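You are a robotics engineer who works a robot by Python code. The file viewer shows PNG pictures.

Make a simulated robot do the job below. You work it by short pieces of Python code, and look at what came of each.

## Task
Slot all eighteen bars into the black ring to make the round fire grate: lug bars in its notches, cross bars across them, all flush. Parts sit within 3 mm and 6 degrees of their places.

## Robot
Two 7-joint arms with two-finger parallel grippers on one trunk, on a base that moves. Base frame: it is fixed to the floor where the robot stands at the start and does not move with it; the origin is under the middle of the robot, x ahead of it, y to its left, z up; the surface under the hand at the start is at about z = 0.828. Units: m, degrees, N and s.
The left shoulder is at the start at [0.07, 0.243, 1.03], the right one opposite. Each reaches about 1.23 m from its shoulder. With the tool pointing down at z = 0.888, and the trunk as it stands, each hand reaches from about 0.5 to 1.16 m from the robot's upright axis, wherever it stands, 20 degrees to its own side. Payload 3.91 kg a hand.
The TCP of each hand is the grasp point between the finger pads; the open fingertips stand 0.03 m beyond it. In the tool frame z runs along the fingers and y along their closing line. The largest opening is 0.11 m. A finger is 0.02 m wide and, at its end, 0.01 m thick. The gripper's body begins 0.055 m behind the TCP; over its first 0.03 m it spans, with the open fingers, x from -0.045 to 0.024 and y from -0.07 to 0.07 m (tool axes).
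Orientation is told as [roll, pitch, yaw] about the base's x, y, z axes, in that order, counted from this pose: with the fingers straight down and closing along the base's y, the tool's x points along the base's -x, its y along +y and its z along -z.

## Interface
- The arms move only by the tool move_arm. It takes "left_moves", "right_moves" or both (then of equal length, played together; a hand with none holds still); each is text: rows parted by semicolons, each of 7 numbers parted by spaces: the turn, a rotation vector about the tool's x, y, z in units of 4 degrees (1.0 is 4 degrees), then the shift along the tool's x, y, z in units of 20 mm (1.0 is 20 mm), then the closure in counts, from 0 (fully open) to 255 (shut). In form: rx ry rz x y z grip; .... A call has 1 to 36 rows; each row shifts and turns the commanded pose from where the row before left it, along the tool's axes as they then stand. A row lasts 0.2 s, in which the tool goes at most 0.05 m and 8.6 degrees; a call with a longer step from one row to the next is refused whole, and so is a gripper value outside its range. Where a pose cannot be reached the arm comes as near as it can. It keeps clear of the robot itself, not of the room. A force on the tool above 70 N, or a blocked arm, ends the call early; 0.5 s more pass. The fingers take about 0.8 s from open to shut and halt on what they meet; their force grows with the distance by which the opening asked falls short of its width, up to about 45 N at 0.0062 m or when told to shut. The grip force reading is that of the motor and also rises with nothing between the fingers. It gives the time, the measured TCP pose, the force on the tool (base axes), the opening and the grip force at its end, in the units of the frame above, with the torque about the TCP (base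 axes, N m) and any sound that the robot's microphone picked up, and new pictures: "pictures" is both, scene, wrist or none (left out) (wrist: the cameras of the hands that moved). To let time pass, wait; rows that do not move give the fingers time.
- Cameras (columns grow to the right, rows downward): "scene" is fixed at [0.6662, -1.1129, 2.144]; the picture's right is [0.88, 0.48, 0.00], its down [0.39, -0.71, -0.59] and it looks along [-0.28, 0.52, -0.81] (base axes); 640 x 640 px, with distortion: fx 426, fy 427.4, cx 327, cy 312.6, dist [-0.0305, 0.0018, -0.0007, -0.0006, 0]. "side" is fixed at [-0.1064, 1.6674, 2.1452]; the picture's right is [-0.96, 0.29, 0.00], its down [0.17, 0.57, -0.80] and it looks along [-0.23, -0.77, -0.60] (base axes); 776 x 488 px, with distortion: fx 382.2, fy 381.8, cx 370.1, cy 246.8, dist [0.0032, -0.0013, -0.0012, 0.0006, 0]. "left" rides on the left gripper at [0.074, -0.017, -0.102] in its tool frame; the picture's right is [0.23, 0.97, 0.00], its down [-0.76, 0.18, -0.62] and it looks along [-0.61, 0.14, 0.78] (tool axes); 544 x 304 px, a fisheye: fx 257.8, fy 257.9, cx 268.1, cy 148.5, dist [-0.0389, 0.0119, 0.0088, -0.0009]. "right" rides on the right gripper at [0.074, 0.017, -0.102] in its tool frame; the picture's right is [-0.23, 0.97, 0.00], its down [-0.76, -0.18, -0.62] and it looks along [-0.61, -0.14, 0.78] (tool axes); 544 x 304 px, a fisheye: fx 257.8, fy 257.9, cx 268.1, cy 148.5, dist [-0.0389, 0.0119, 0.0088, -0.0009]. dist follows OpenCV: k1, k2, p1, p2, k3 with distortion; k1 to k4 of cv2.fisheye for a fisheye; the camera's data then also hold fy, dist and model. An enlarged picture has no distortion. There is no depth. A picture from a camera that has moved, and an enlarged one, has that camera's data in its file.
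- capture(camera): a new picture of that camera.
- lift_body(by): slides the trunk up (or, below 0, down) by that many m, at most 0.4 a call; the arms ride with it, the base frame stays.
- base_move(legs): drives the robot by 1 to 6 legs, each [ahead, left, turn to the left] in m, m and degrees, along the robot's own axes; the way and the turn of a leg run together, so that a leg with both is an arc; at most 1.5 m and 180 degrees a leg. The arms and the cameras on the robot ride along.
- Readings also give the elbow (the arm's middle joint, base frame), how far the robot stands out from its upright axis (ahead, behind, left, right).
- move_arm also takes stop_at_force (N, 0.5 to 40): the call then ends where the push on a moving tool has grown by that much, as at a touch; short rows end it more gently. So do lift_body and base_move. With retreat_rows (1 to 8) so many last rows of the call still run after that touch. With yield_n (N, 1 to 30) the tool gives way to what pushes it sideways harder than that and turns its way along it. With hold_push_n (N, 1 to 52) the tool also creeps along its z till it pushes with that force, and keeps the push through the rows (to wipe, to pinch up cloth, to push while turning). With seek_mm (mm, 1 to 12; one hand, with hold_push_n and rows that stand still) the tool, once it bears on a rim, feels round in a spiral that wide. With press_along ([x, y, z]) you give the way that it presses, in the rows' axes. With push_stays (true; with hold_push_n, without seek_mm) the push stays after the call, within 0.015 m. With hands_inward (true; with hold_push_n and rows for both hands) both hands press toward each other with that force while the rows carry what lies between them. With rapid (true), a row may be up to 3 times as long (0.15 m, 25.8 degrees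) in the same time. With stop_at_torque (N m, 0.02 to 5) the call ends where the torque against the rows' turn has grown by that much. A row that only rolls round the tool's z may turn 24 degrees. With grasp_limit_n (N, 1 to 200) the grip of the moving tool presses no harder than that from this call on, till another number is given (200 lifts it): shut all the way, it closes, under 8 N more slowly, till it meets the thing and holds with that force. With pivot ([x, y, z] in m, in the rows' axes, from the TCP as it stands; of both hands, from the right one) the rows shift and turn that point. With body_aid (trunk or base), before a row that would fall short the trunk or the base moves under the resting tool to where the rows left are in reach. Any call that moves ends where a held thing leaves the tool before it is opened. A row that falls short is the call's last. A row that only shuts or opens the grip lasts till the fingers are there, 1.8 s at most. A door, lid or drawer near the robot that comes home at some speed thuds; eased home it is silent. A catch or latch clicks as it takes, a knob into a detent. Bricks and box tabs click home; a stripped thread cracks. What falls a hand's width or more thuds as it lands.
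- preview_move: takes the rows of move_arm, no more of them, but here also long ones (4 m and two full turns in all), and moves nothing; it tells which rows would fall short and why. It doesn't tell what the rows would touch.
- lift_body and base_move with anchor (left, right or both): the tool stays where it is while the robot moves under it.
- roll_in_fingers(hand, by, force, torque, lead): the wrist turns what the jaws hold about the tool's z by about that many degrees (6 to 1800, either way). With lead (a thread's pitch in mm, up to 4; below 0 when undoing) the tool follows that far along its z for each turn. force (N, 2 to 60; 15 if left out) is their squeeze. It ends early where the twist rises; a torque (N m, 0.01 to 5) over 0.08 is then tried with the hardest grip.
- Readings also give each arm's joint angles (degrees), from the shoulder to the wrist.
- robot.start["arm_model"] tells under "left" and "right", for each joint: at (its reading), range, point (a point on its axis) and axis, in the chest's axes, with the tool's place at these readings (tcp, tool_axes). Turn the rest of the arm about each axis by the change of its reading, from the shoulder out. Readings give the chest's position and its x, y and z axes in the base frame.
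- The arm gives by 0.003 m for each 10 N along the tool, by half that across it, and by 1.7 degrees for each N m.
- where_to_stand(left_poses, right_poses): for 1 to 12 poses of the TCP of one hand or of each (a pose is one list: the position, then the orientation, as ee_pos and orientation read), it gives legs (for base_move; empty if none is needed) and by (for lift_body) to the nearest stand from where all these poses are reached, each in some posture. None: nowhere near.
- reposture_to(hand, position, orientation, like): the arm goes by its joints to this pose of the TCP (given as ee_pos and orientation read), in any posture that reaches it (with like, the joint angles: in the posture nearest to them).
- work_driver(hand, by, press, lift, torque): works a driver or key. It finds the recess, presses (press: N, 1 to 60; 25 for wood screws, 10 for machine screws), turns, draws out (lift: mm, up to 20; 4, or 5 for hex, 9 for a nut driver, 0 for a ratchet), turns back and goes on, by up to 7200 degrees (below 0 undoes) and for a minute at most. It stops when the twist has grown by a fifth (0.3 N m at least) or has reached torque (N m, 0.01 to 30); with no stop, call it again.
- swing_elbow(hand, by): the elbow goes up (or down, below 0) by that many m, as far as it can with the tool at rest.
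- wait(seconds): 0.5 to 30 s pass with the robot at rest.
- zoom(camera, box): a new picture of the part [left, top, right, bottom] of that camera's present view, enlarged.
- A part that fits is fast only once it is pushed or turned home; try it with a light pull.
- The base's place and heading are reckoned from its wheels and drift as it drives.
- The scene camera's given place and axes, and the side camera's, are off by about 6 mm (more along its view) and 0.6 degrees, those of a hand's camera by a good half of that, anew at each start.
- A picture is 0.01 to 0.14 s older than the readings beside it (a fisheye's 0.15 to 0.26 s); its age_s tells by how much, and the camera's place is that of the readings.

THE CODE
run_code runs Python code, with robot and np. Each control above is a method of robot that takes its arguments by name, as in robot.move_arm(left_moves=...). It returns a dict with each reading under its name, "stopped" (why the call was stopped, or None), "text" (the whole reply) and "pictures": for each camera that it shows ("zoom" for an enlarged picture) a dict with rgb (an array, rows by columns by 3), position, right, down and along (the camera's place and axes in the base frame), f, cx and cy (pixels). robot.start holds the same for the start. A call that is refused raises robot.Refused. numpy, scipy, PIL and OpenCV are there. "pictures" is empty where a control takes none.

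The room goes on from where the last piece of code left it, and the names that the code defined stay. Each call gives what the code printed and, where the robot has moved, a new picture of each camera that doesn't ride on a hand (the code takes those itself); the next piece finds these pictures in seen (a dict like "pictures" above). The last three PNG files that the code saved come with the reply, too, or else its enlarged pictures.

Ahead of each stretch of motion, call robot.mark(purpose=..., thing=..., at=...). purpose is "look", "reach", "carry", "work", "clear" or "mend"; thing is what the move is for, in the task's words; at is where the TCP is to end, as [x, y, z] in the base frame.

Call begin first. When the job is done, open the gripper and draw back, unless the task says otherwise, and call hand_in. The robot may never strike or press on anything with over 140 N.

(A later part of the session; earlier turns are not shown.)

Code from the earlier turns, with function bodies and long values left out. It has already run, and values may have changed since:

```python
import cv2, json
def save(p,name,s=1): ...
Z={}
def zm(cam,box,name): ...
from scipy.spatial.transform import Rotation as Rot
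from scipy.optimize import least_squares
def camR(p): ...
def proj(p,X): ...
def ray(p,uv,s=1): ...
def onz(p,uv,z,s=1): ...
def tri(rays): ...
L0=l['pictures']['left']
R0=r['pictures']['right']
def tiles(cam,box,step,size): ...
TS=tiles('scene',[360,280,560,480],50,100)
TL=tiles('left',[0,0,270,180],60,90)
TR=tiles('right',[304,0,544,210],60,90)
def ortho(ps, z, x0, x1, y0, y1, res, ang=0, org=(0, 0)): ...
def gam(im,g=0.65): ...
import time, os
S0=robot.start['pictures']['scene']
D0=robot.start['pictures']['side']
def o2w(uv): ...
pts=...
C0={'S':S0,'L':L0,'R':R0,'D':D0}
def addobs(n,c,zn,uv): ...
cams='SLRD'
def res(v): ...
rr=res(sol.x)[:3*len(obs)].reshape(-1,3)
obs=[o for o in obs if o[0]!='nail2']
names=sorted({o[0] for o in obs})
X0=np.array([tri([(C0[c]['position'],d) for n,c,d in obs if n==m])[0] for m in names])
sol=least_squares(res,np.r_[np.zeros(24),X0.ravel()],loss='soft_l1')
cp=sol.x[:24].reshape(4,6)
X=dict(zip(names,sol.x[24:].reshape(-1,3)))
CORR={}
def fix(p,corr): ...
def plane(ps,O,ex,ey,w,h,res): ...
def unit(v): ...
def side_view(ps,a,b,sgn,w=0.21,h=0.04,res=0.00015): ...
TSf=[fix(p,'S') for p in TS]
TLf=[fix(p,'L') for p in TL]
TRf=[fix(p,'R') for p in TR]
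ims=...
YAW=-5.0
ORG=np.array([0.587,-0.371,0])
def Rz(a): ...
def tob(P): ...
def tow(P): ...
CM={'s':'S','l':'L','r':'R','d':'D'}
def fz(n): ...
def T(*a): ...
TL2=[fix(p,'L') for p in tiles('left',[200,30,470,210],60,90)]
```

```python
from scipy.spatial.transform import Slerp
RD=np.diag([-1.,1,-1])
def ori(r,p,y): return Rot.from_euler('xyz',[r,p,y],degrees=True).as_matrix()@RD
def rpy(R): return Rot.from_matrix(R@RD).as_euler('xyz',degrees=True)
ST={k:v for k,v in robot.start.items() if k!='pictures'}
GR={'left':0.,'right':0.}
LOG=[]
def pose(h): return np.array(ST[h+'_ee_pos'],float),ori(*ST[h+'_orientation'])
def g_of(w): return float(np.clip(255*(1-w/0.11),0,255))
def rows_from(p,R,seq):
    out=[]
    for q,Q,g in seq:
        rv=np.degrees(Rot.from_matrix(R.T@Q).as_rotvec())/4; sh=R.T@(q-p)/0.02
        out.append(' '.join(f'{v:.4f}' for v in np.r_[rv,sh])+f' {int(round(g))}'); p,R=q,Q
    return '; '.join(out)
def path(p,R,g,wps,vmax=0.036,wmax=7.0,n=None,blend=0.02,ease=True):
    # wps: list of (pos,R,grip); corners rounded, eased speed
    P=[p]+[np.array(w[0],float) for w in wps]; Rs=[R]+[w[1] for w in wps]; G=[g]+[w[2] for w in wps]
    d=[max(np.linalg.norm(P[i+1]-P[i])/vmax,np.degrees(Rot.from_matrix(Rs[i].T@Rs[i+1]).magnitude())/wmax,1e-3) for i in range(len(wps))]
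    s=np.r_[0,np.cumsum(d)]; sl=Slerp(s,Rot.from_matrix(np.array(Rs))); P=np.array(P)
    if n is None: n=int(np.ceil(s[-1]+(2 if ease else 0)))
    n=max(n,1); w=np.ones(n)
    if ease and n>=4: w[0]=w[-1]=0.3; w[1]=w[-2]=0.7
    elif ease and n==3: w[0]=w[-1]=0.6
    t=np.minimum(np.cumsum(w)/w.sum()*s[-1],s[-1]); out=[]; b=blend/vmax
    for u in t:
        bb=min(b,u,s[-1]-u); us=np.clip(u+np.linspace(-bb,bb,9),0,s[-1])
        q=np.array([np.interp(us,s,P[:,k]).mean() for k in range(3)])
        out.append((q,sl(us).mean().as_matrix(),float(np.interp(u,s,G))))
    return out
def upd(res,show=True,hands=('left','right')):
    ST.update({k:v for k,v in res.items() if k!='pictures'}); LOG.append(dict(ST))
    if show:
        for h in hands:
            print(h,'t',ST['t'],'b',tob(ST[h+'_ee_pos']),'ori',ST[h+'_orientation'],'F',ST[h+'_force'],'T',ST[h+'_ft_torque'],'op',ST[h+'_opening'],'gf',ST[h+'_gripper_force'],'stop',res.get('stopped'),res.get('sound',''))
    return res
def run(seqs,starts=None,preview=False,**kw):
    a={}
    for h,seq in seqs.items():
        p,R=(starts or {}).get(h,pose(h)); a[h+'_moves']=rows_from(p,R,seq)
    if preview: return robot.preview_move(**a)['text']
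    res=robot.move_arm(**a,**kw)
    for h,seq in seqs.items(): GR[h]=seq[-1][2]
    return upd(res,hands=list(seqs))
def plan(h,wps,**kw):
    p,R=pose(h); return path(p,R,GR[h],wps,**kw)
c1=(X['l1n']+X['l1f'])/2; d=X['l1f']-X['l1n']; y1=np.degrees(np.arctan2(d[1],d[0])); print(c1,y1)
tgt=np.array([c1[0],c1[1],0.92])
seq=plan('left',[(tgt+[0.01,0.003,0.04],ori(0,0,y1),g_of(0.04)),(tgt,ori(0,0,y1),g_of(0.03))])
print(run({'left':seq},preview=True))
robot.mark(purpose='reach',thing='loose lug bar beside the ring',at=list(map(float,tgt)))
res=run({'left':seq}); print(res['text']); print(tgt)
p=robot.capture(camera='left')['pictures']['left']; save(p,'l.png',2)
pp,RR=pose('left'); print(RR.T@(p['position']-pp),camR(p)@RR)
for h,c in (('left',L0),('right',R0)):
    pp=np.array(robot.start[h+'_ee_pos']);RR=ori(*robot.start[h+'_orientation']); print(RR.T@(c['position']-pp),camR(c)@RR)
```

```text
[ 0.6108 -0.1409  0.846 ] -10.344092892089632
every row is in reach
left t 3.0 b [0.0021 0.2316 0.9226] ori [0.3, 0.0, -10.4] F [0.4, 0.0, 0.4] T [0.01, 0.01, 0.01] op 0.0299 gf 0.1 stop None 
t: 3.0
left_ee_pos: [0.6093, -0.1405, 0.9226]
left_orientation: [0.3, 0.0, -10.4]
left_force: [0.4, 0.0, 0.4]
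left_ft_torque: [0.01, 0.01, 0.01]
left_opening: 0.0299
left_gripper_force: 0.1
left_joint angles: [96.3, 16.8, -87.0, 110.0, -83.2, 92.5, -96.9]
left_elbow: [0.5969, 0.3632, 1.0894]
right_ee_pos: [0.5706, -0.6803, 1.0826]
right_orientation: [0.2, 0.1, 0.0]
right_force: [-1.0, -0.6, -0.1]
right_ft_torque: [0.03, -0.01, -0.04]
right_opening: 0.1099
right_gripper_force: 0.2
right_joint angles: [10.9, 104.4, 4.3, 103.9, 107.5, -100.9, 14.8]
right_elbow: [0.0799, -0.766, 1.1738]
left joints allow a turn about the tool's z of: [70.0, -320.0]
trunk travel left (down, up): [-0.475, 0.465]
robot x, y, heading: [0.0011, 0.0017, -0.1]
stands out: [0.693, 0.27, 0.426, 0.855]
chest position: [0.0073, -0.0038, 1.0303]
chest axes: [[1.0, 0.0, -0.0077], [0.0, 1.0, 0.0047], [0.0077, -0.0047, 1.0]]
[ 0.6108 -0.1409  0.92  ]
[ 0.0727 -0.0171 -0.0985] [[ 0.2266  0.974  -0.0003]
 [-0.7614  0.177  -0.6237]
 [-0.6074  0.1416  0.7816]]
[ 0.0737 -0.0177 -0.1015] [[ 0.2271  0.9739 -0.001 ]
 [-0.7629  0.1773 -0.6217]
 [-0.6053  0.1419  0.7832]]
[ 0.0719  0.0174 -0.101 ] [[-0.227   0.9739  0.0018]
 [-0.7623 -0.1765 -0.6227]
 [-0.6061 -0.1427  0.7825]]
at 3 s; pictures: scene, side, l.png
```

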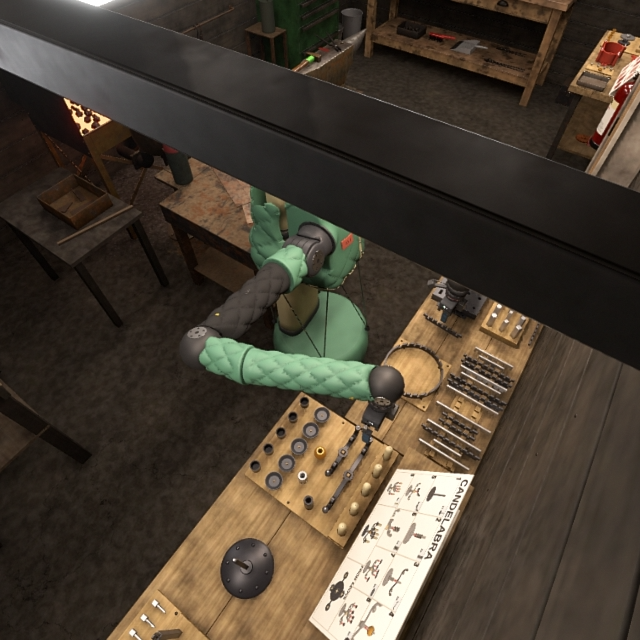

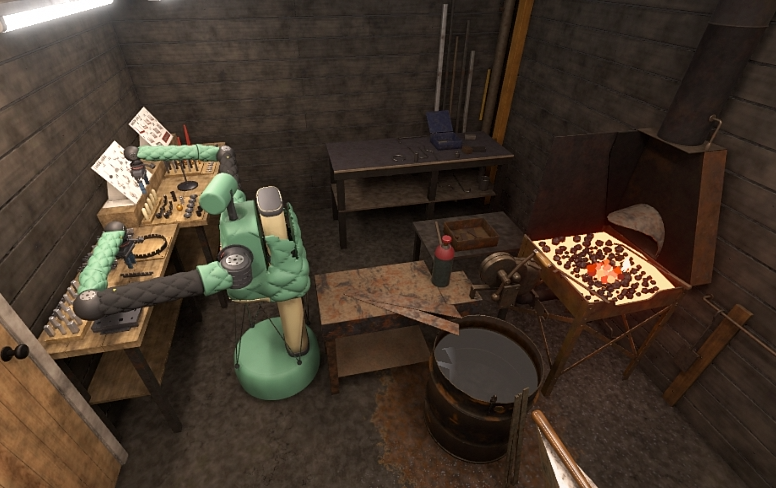

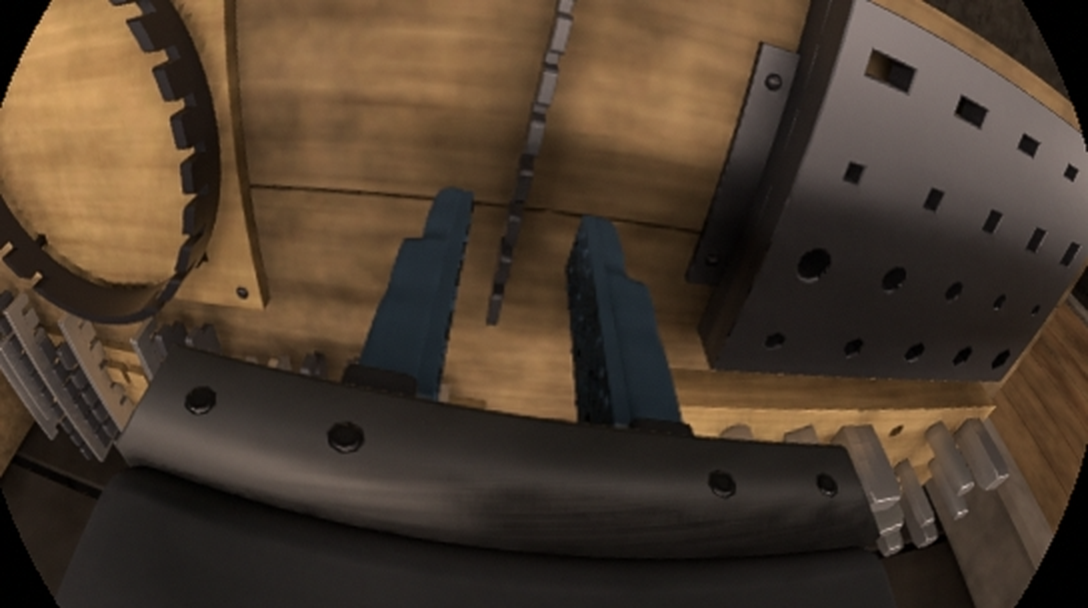

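```python
print(p['position'],p['age_s'])
res=upd(robot.wait(seconds=0.5))
for h in ('left','right'):
    for i in range(2):
        c=robot.capture(camera=h)['pictures'][h]; pp,RR=pose(h); print(h,c['position'],pp,RR.T@(c['position']-pp),(camR(c)@RR).ravel())
print(ST['chest position'])
```

```text
[ 0.5346 -0.1447  1.021 ] 0.205
left t 3.5 b [0.0022 0.2316 0.9225] ori [0.3, 0.0, -10.4] F [-0.4, 0.4, -0.3] T [0.01, 0.0, 0.01] op 0.0299 gf 0.0 stop None 
right t 3.5 b [ 0.0106 -0.3096  1.0825] ori [0.2, 0.1, 0.0] F [-0.5, 0.7, 0.8] T [-0.03, 0.01, -0.01] op 0.1099 gf 0.1 stop None 
left [ 0.5347 -0.1448  1.0208] [ 0.6094 -0.1405  0.9225] [ 0.0727 -0.0172 -0.0984] [ 0.2266  0.974  -0.0006 -0.7616  0.1768 -0.6235 -0.6072  0.1417  0.7818]
left [ 0.5347 -0.1448  1.0208] [ 0.6094 -0.1405  0.9225] [ 0.0727 -0.0172 -0.0984] [ 0.2266  0.974  -0.0006 -0.7616  0.1768 -0.6235 -0.6072  0.1417  0.7818]
right [ 0.4988 -0.6633  1.1837] [ 0.5706 -0.6803  1.0825] [ 0.072   0.0174 -0.101 ] [-0.2269  0.9739  0.0026 -0.7619 -0.1758 -0.6234 -0.6066 -0.1434  0.7819]
right [ 0.4988 -0.6633  1.1837] [ 0.5706 -0.6803  1.0825] [ 0.072   0.0174 -0.101 ] [-0.2269  0.9739  0.0026 -0.7619 -0.1758 -0.6234 -0.6066 -0.1434  0.7819]
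[0.0073, -0.0038, 1.0303]
at 4 s; pictures: scene, side
```

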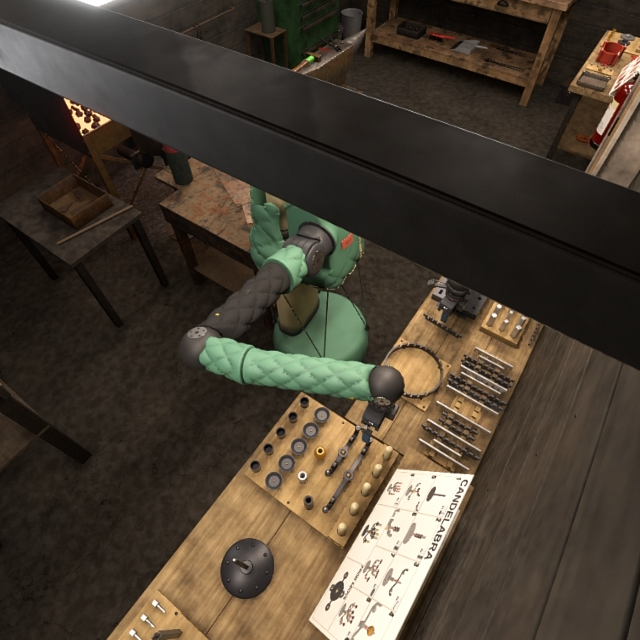

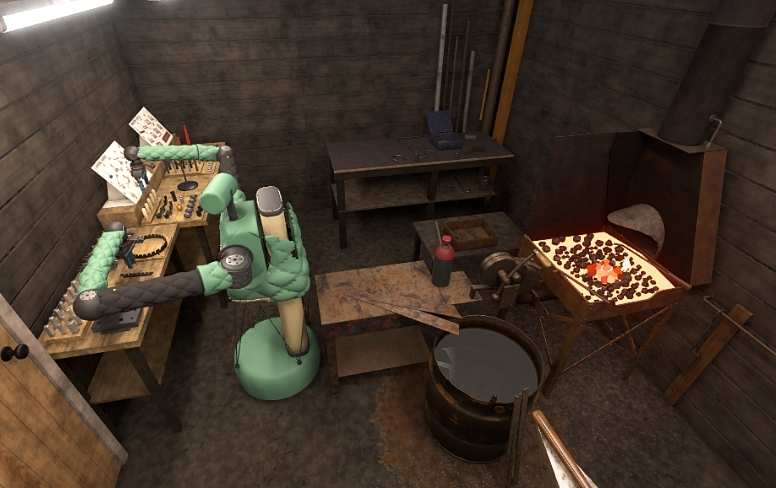

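```python
t0=time.time()
VIEWS=[]
def addview(cam,ts,tag):
    v=dict(cam=cam,tiles=ts,tag=tag,st=dict(ST)); VIEWS.append(v); return v
st0={k:v for k,v in robot.start.items() if k!='pictures'}
for c,ts in (('S',TS),('L',TL),('R',TR)):
    v=addview(c,ts,'start'); v['st']=st0
V1=addview('L',tiles('left',[0,0,330,230],70,90),'hover1')
print(time.time()-t0,len(V1['tiles']))
T1=[fix(p,'L') for p in V1['tiles']]
save(gam(ortho(T1,0.846,-0.11,0.12,0.0,0.28,0.0002,YAW,ORG)),'o1.png')
save(gam(ortho(TSf,0.872,-0.11,0.11,-0.12,0.12,0.0002,YAW,ORG)),'o2.png')
save(gam(ortho(TRf,0.872,-0.11,0.11,-0.12,0.12,0.0002,YAW,ORG)),'o3.png')
```

```text
14.420200109481812 15
at 4 s; pictures: o1.png, o2.png, o3.png
```

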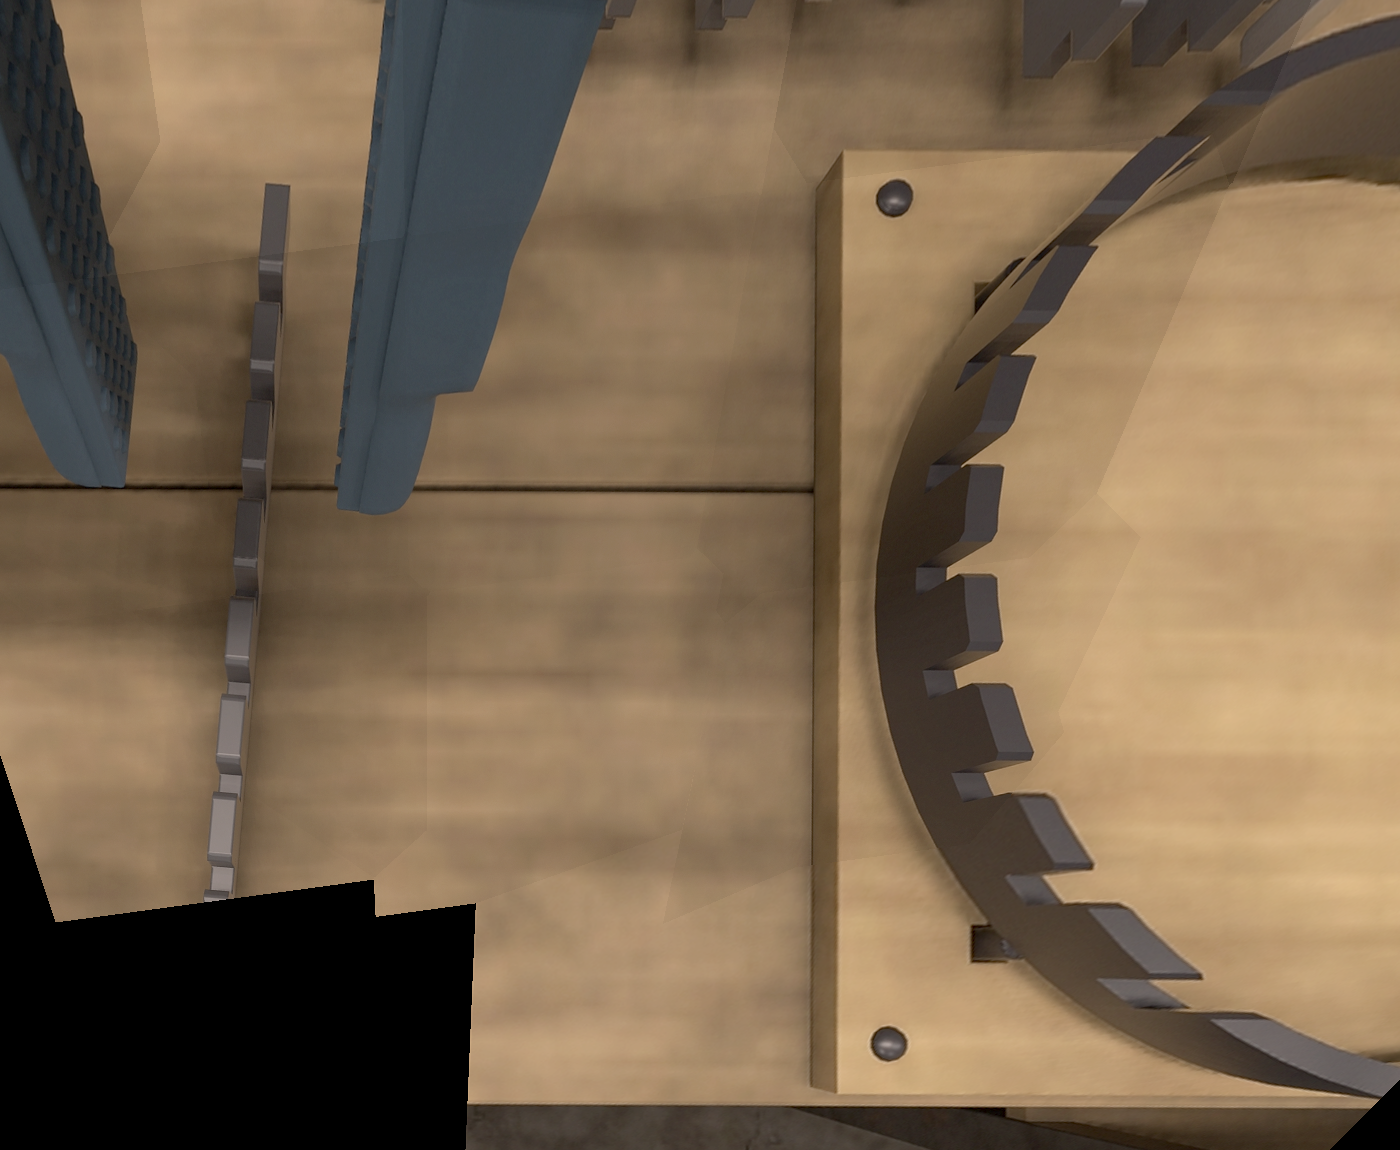

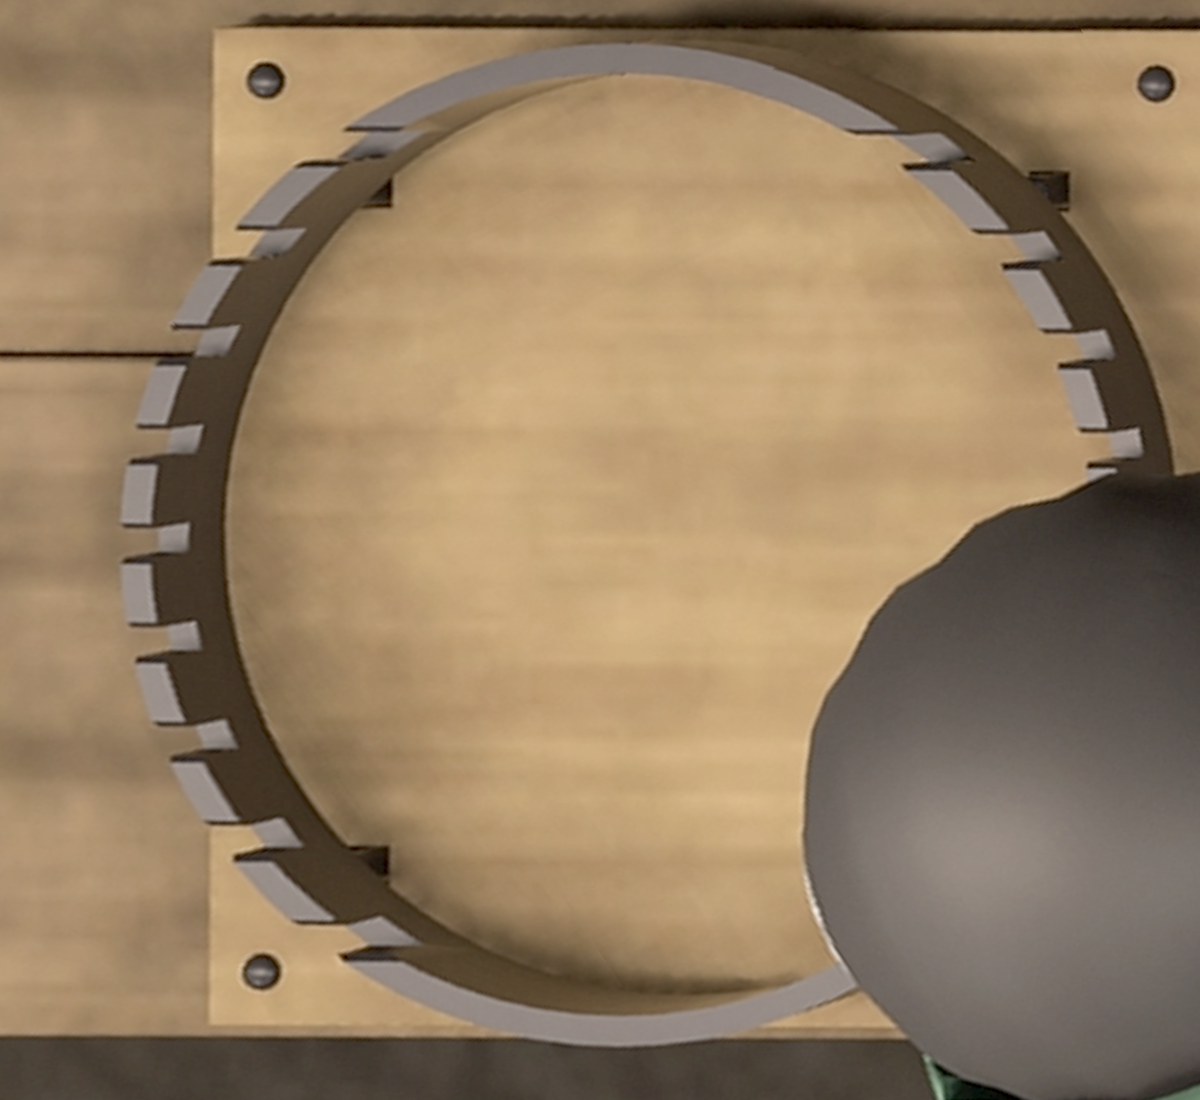

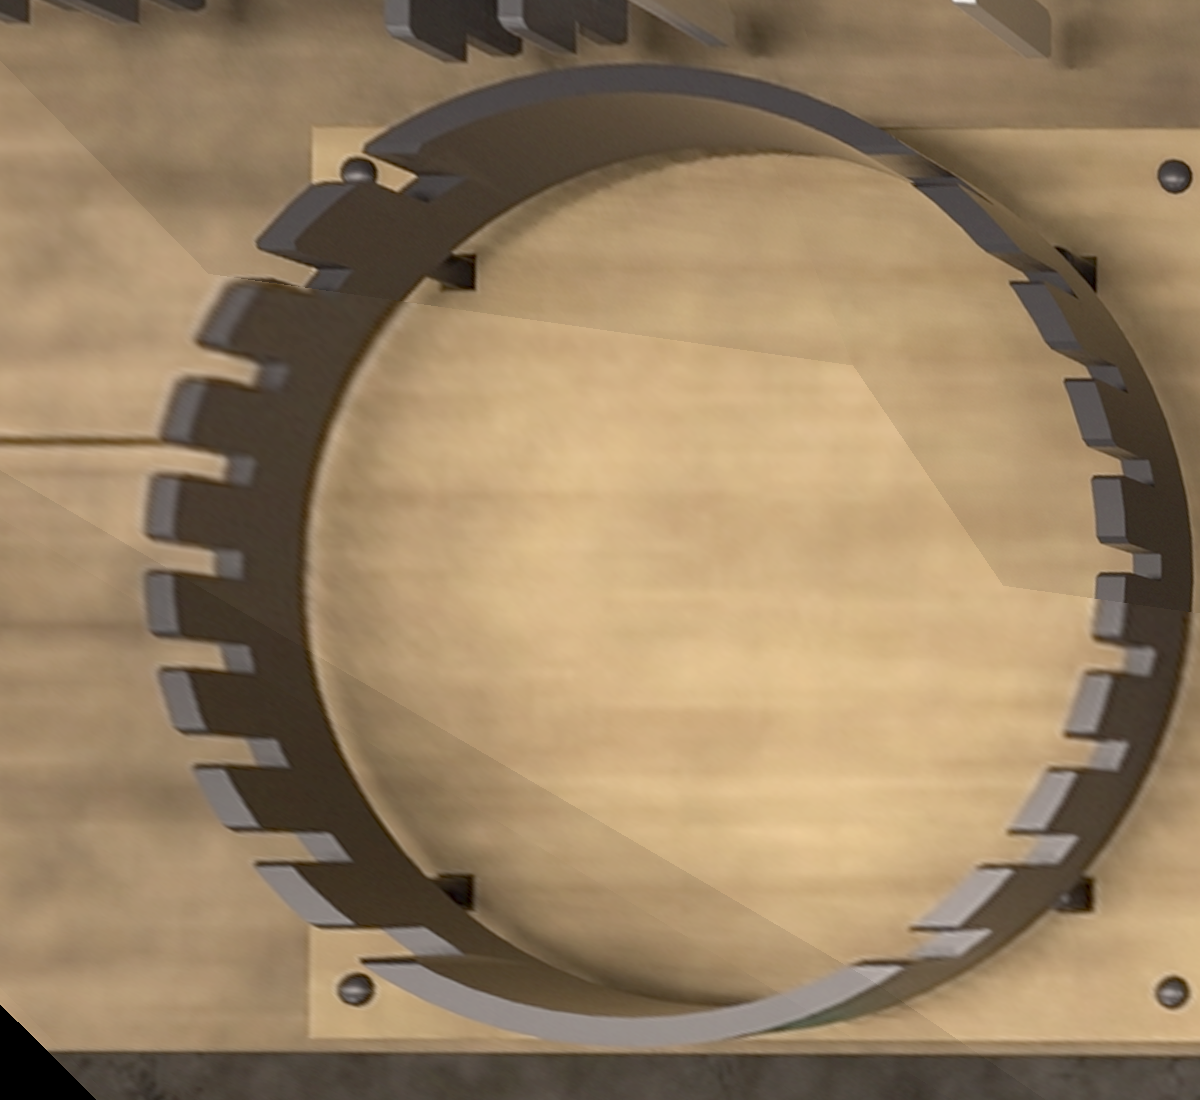

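```python
from scipy.ndimage import map_coordinates, gaussian_filter, gaussian_filter1d
SH=dict(Ri=0.095,Ro=0.101,H=0.024,t=0.005,sw=0.0058,nw=0.0058,cl=0.0007,cc=0.0015,ch=0.001,nd=0.012)
NS={0:4,1:4,2:4,3:3,4:2}
def lens(k,sh=SH):
    x0=0.02*k; ch=np.sqrt(sh['Ri']**2-(x0+sh['t']/2)**2)
    return np.sqrt(sh['Ro']**2-x0**2),ch-sh['cl'],ch-sh['cc']
def seg(a,b,n,out):
    a=np.array(a,float);b=np.array(b,float); f=(np.arange(n)+0.5)/n
    out.append(np.c_[a+f[:,None]*(b-a),np.tile(unit(b-a),(n,1))])
def edges(o,sh=SH):
    out=[]; H=sh['H']; t=sh['t']/2; ch=sh['ch']; m=0.0015
    if o['type']=='ring':
        w=sh['nw']/2; nd=sh['nd']
        for R in (sh['Ri'],sh['Ro']):
            def arc(a0,a1,z,n):
                a=a0+(np.arange(n)+0.5)/n*(a1-a0); out.append(np.c_[R*np.cos(a),R*np.sin(a),np.full(n,z),-np.sin(a),np.cos(a),0*a])
            arc(0,2*np.pi,-H,120)
            a=np.arccos((0.08+w+0.002)/R); arc(-a,a,0,25); arc(np.pi-a,np.pi+a,0,25)
            for s in (1,-1):
                for k in range(-4,5):
                    x=0.02*k
                    if k<4: arc(s*np.arccos((x+w+0.002)/R),s*np.arccos((x+0.02-w-0.002)/R),0,3)
                    arc(s*np.arccos((x-0.0015)/R),s*np.arccos((x+0.0015)/R),-nd,1)
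                    for e in (1,-1):
                        xx=x+e*w; y=s*np.sqrt(R*R-xx*xx); seg([xx,y,-0.002],[xx,y,-nd+0.001],3,out)
        for s in (1,-1):
            for k in range(-4,5):
                for e in (1,-1):
                    xx=0.02*k+e*w; seg([xx,s*np.sqrt((sh['Ri']+0.001)**2-xx*xx),-nd],[xx,s*np.sqrt((sh['Ro']-0.001)**2-xx*xx),-nd],1,out)
    else:
        k=o['k']; Lo,Li,Lc=lens(k,sh); n=NS[k]; w=sh['sw']/2; h=H/2
        for y in (t,-t):
            if o['type']=='lug':
                xs=[-Lo]+[0.02*j+e*w for j in range(-n,n+1) for e in (-1,1)]+[Lo]
                for i in range(0,len(xs),2): seg([xs[i]+m,y,0],[xs[i+1]-m,y,0],3,out)
                for x in xs[1:-1]: seg([x,y,-0.002],[x,y,-h+0.001],2,out)
                for j in range(-n,n+1): seg([0.02*j-m,y,-h],[0.02*j+m,y,-h],1,out)
                seg([-Li+m,y,-H],[Li-m,y,-H],30,out)
                for s in (1,-1):
                    seg([s*Lo,y,-0.001],[s*Lo,y,-h+0.001],3,out); seg([s*Li,y,-h-0.001],[s*Li,y,-H+0.002],3,out); seg([s*(Li+0.001),y,-h],[s*(Lo-0.001),y,-h],2,out)
            else:
                xs=[-Lc]+[0.02*j+e*w for j in range(-n,n+1) for e in (-1,1)]+[Lc]
                if k==2: xs=xs[2:-2]
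                for i in range(0,len(xs),2):
                    if not(k==4 and i in (0,len(xs)-2)): seg([xs[i]+m,y,-H],[xs[i+1]-m,y,-H],2,out)
                for x in (xs if k==2 else xs[1:-1]): seg([x,y,-H+0.002],[x,y,-h-0.001],2,out)
                for j in range(-n,n+1): seg([0.02*j-m,y,-h],[0.02*j+m,y,-h],1,out)
                seg([-Lc+m,y,0],[Lc-m,y,0],40,out)
                for s in (1,-1): seg([s*Lc,y,-0.001],[s*Lc,y,-h+0.001 if k==2 else -H+0.002],4,out)
        L=Lo if o['type']=='lug' else Lc
        for s in (1,-1): seg([s*L,-t*0.7,0],[s*L,t*0.7,0],3,out)
    return np.vstack(out)
def inside(o,P,sh=SH,e=0.00015):
    x,y,z=P[...,0],P[...,1],P[...,2]; H=sh['H']; dx=np.abs(x-0.02*np.round(x/0.02))
    if o['type']=='ring':
        r=np.hypot(x,y); return (r>sh['Ri']+e)&(r<sh['Ro']-e)&(z<-e)&(z>-H+e)&~((dx<sh['nw']/2+e)&(np.abs(x)<0.09)&(z>-sh['nd']-e))
    Lo,Li,Lc=lens(o['k'],sh); slot=(dx<sh['sw']/2+e)&(np.abs(x)<0.02*NS[o['k']]+0.01); b=(np.abs(y)<sh['t']/2-e)&(z<-e)&(z>-H+e)
    if o['type']=='lug': return b&((np.abs(x)<Li-e)|((np.abs(x)<Lo-e)&(z>-H/2+e)))&~(slot&(z>-H/2-e))
    return b&(np.abs(x)<Lc-e)&~(slot&(z<-H/2+e))
def opose(v): return tow(v[:3]),Rz(YAW)@Rot.from_euler('xyz',v[3:6],degrees=True).as_matrix()
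def visible(P,cpos,objs,boxes=()):
    D=cpos-P; dist=np.linalg.norm(D,axis=1); D/=dist[:,None]; vis=np.ones(len(P),bool); steps=np.arange(0.0006,0.075,0.0008)
    for o in objs:
        c,R=opose(o['pose']); Pl=(P-c)@R; Dl=D@R
        if o['type']=='ring': cand=np.hypot(Pl[:,0],Pl[:,1])<0.17
        else:
            y0=Pl[:,1]; y1=y0+Dl[:,1]*0.075; cand=(np.minimum(y0,y1)<0.003)&(np.maximum(y0,y1)>-0.003)&(np.abs(Pl[:,0])<0.18)
        cand&=vis
        if cand.any(): vis[np.where(cand)[0][inside(o,Pl[cand,None]+Dl[cand,None]*steps[None,:,None]).any(1)]]=False
    for c,R,lo,hi in boxes:
        Pl=(P-c)@R; Dl=D@R; Dl=np.where(np.abs(Dl)<1e-9,1e-9,Dl); a=(np.array(lo)-Pl)/Dl; b=(np.array(hi)-Pl)/Dl
        t0=np.minimum(a,b).max(1); t1=np.maximum(a,b).min(1); vis&=~((t1>np.maximum(t0,0))&(t0<dist))
    return vis
def handboxes(st,h,own):
    c=np.array(st[h+'_ee_pos']); R=ori(*st[h+'_orientation']); w=st[h+'_opening']/2; B=[]
    for s in (1,-1):
        for (a,b,x,z0,z1) in ((-0.0015,0.0125,0.0135,0.005,0.033),(-0.0015,0.019,0.017,-0.06,0.012)):
            ys=sorted([s*(w+a),s*(w+b)]); B.append((c,R,[-x,ys[0],z0],[x,ys[1],z1]))
    B.append((c,R,[-0.047,-0.058,-0.11],[0.028,0.058,-0.051]))
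    if not own:
        B.append((c,R,[-0.06,-0.06,-0.25],[0.06,0.06,-0.10])); B.append((c,R,[0.05,-0.04,-0.14],[0.10,0.04,-0.08]))
        wr=c-R[:,2]*0.19; el=np.array(st[h+'_elbow']); e=unit(el-wr); a=unit(np.cross(e,[0,0,1])); B.append((wr,np.c_[e,a,np.cross(e,a)],[0,-0.055,-0.055],[np.linalg.norm(el-wr),0.055,0.055]))
    return B
COMB=[(tow([0,0,0]),Rz(YAW),[x-0.009,-0.23,0.82],[x+0.009,0.228,0.8395]) for x in (0.2125-0.0295,0.2125+0.0295)]
def prep(p):
    if 'lg' not in p: p['lg']=gaussian_filter((p['rgb'].astype(np.float32)/255)**0.6,(0.8,0.8,0)).astype(np.float16)
    return p['lg']
def viewcorr(v): return CORR[v['cam']]+v.get('jit',np.zeros(6))
def measure(v,objs,names,rad,thr=0.012):
    # returns edge matches: object, sample index, plane normal in the nominal camera frame, weight
    corr=viewcorr(v); ts=[(prep(p),fix(p,corr),p) for p in v['tiles']]; cpos=ts[0][1]['position']; st=v['st']
    boxes=COMB+handboxes(st,'left',v['cam']=='L')+handboxes(st,'right',v['cam']=='R'); M={}
    for n in names:
        o=objs[n]; E=edges(o); c,R=opose(o['pose']); P=E[:,:3]@R.T+c; Tn=E[:,3:]@R.T
        best=np.zeros(len(P)); bi=np.full(len(P),-1)
        for i,(lg,p,_) in enumerate(ts):
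            uv=proj(p,P); h,w=lg.shape[:2]; m=np.minimum(np.minimum(uv[:,0],w-1-uv[:,0]),np.minimum(uv[:,1],h-1-uv[:,1]))*((P-cpos)@p['along']>0)
            m=(m>14)*(p['f']+m*0.1); k=m>best; best[k]=m[k]; bi[k]=i
        idx=np.where(bi>=0)[0]
        if not len(idx): continue
        vis=np.zeros(len(P),bool); vis[idx]=visible(P[idx],cpos,objs.values(),boxes); rec=[]
        for i in np.unique(bi[vis]):
            lg,p,p0=ts[i]; k=np.where(vis&(bi==i))[0]; uv=proj(p,P[k]); tu=proj(p,P[k]+Tn[k]*1e-4)-uv
            D=P[k]-cpos; dist=np.linalg.norm(D,axis=1); nn=np.cross(Tn[k],D/dist[:,None]); sn=np.linalg.norm(nn,axis=1); nn/=sn[:,None]
            tu/=np.linalg.norm(tu,axis=1)[:,None]; nu=np.c_[-tu[:,1],tu[:,0]]
            ppm=np.abs(((proj(p,P[k]+nn*1e-4)-uv)*nu).sum(1))/1e-4; r=np.maximum(rad*ppm,2.0); s=np.linspace(-1.25,1.25,41)
            tl=np.clip(0.0006*ppm*sn,0.7,4); lgf=lg.astype(np.float32); prof=0
            for a in (-1,-0.5,0,0.5,1):
                q=(uv[:,None]+nu[:,None]*(s[None]*r[:,None])[...,None]+tu[:,None]*(a*tl)[:,None,None]).astype(np.float32)
                prof=prof+cv2.remap(lgf,q[...,0],q[...,1],cv2.INTER_CUBIC,borderMode=cv2.BORDER_REPLICATE)/5
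            g=np.linalg.norm(gaussian_filter1d(prof,1.5,axis=1,order=1),axis=2)/((s[1]-s[0])*r[:,None])/np.sqrt(3)
            pk=np.zeros_like(g,bool); pk[:,4:-4]=(g[:,4:-4]>=g[:,3:-5])&(g[:,4:-4]>=g[:,5:-3])
            sc=g*pk*np.exp(-0.5*(s/0.8)**2); j=np.clip(sc.argmax(1),1,39); ar=np.arange(len(k)); g0,g1,g2=g[ar,j-1],g[ar,j],g[ar,j+1]
            off=(s[j]+np.clip(0.5*(g0-g2)/np.minimum(g0-2*g1+g2,-1e-9),-1,1)*(s[1]-s[0]))*r
            ok=(sc[ar,j]>0)&(g1>thr)&(sn>0.3); um=uv+nu*off[:,None]
            f=p['f']; a=np.c_[(um[:,0]-p['cx'])/f,(um[:,1]-p['cy'])/f,np.ones(len(k))]; N=np.cross(a,np.c_[tu,np.zeros(len(k))]); N/=np.linalg.norm(N,axis=1)[:,None]
            sig=np.hypot(0.00012,0.45/ppm)*np.sqrt(np.clip(0.03/np.maximum(g1,1e-4),1,3))
            rec.append(np.c_[k,N,sig,np.full(len(k),i),um][ok])
        if rec and sum(map(len,rec)): M[n]=np.vstack(rec)
    return M
OBJ={'ring':dict(type='ring',pose=np.array([0.0004,0,0.864,0,0,-0.15]))}
RACK={1:('cross',2),2:('cross',4),3:('lug',1),4:('cross',1),5:('lug',4),6:('lug',4),7:('cross',0),10:('cross',1),11:('lug',1),12:('lug',0),13:('cross',3),14:('cross',2),15:('lug',2),16:('lug',2),17:('cross',4),18:('cross',3)}
for b,(t,k) in RACK.items(): OBJ[b]=dict(type=t,k=k,pose=np.array([0.2118+0.0014*(b-1)/17,-0.2047+(b-1)*0.407/17,0.8548,0,0,0]))
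OBJ['l1']=dict(type='lug',k=3,pose=np.r_[tob(c1)[:2],0.8465,0,0,y1-YAW])
def overlay(v,names,O,ex,ey,w,h,res,objs=None,g=0.6,col=(255,0,0),hide=True):
    objs=objs or OBJ; ts=[fix(p,viewcorr(v)) for p in v['tiles']]; im=gam(plane(ts,O,ex,ey,w,h,res),g).copy(); cpos=ts[0]['position']; nrm=np.cross(ex,ey)
    for n in names:
        o=objs[n]; E=edges(o); c,R=opose(o['pose']); P=E[:,:3]@R.T+c
        if hide: P=P[visible(P,cpos,objs.values())]
        D=P-cpos; Q=cpos+D*(((O-cpos)@nrm)/(D@nrm))[:,None]-O
        for u,vv in zip((Q@ex+w/2)/res,(Q@ey+h/2)/res):
            if abs(u)<1e4 and abs(vv)<1e4: cv2.circle(im,(int(round(u*16)),int(round(vv*16))),20,col,-1,cv2.LINE_AA,4)
    return im
EX=Rz(YAW)@[1,0,0]; EY=Rz(YAW)@[0,1,0]; EZ=np.array([0,0,1.])
def top(v,names,cx,cy,z,w,h,res,**kw): return overlay(v,names,tow([cx,cy,z]),-EY,-EX,w,h,res,**kw)
save(top(VIEWS[3],OBJ,0,0.14,0.85,0.28,0.23,0.0002),'o1.png'); save(top(VIEWS[0],OBJ,0.1,0,0.86,0.5,0.44,0.00035),'o2.png'); save(top(VIEWS[2],OBJ,0.1,0,0.86,0.5,0.44,0.00035),'o3.png')
```

```text
at 4 s; pictures: o1.png, o2.png, o3.png
```

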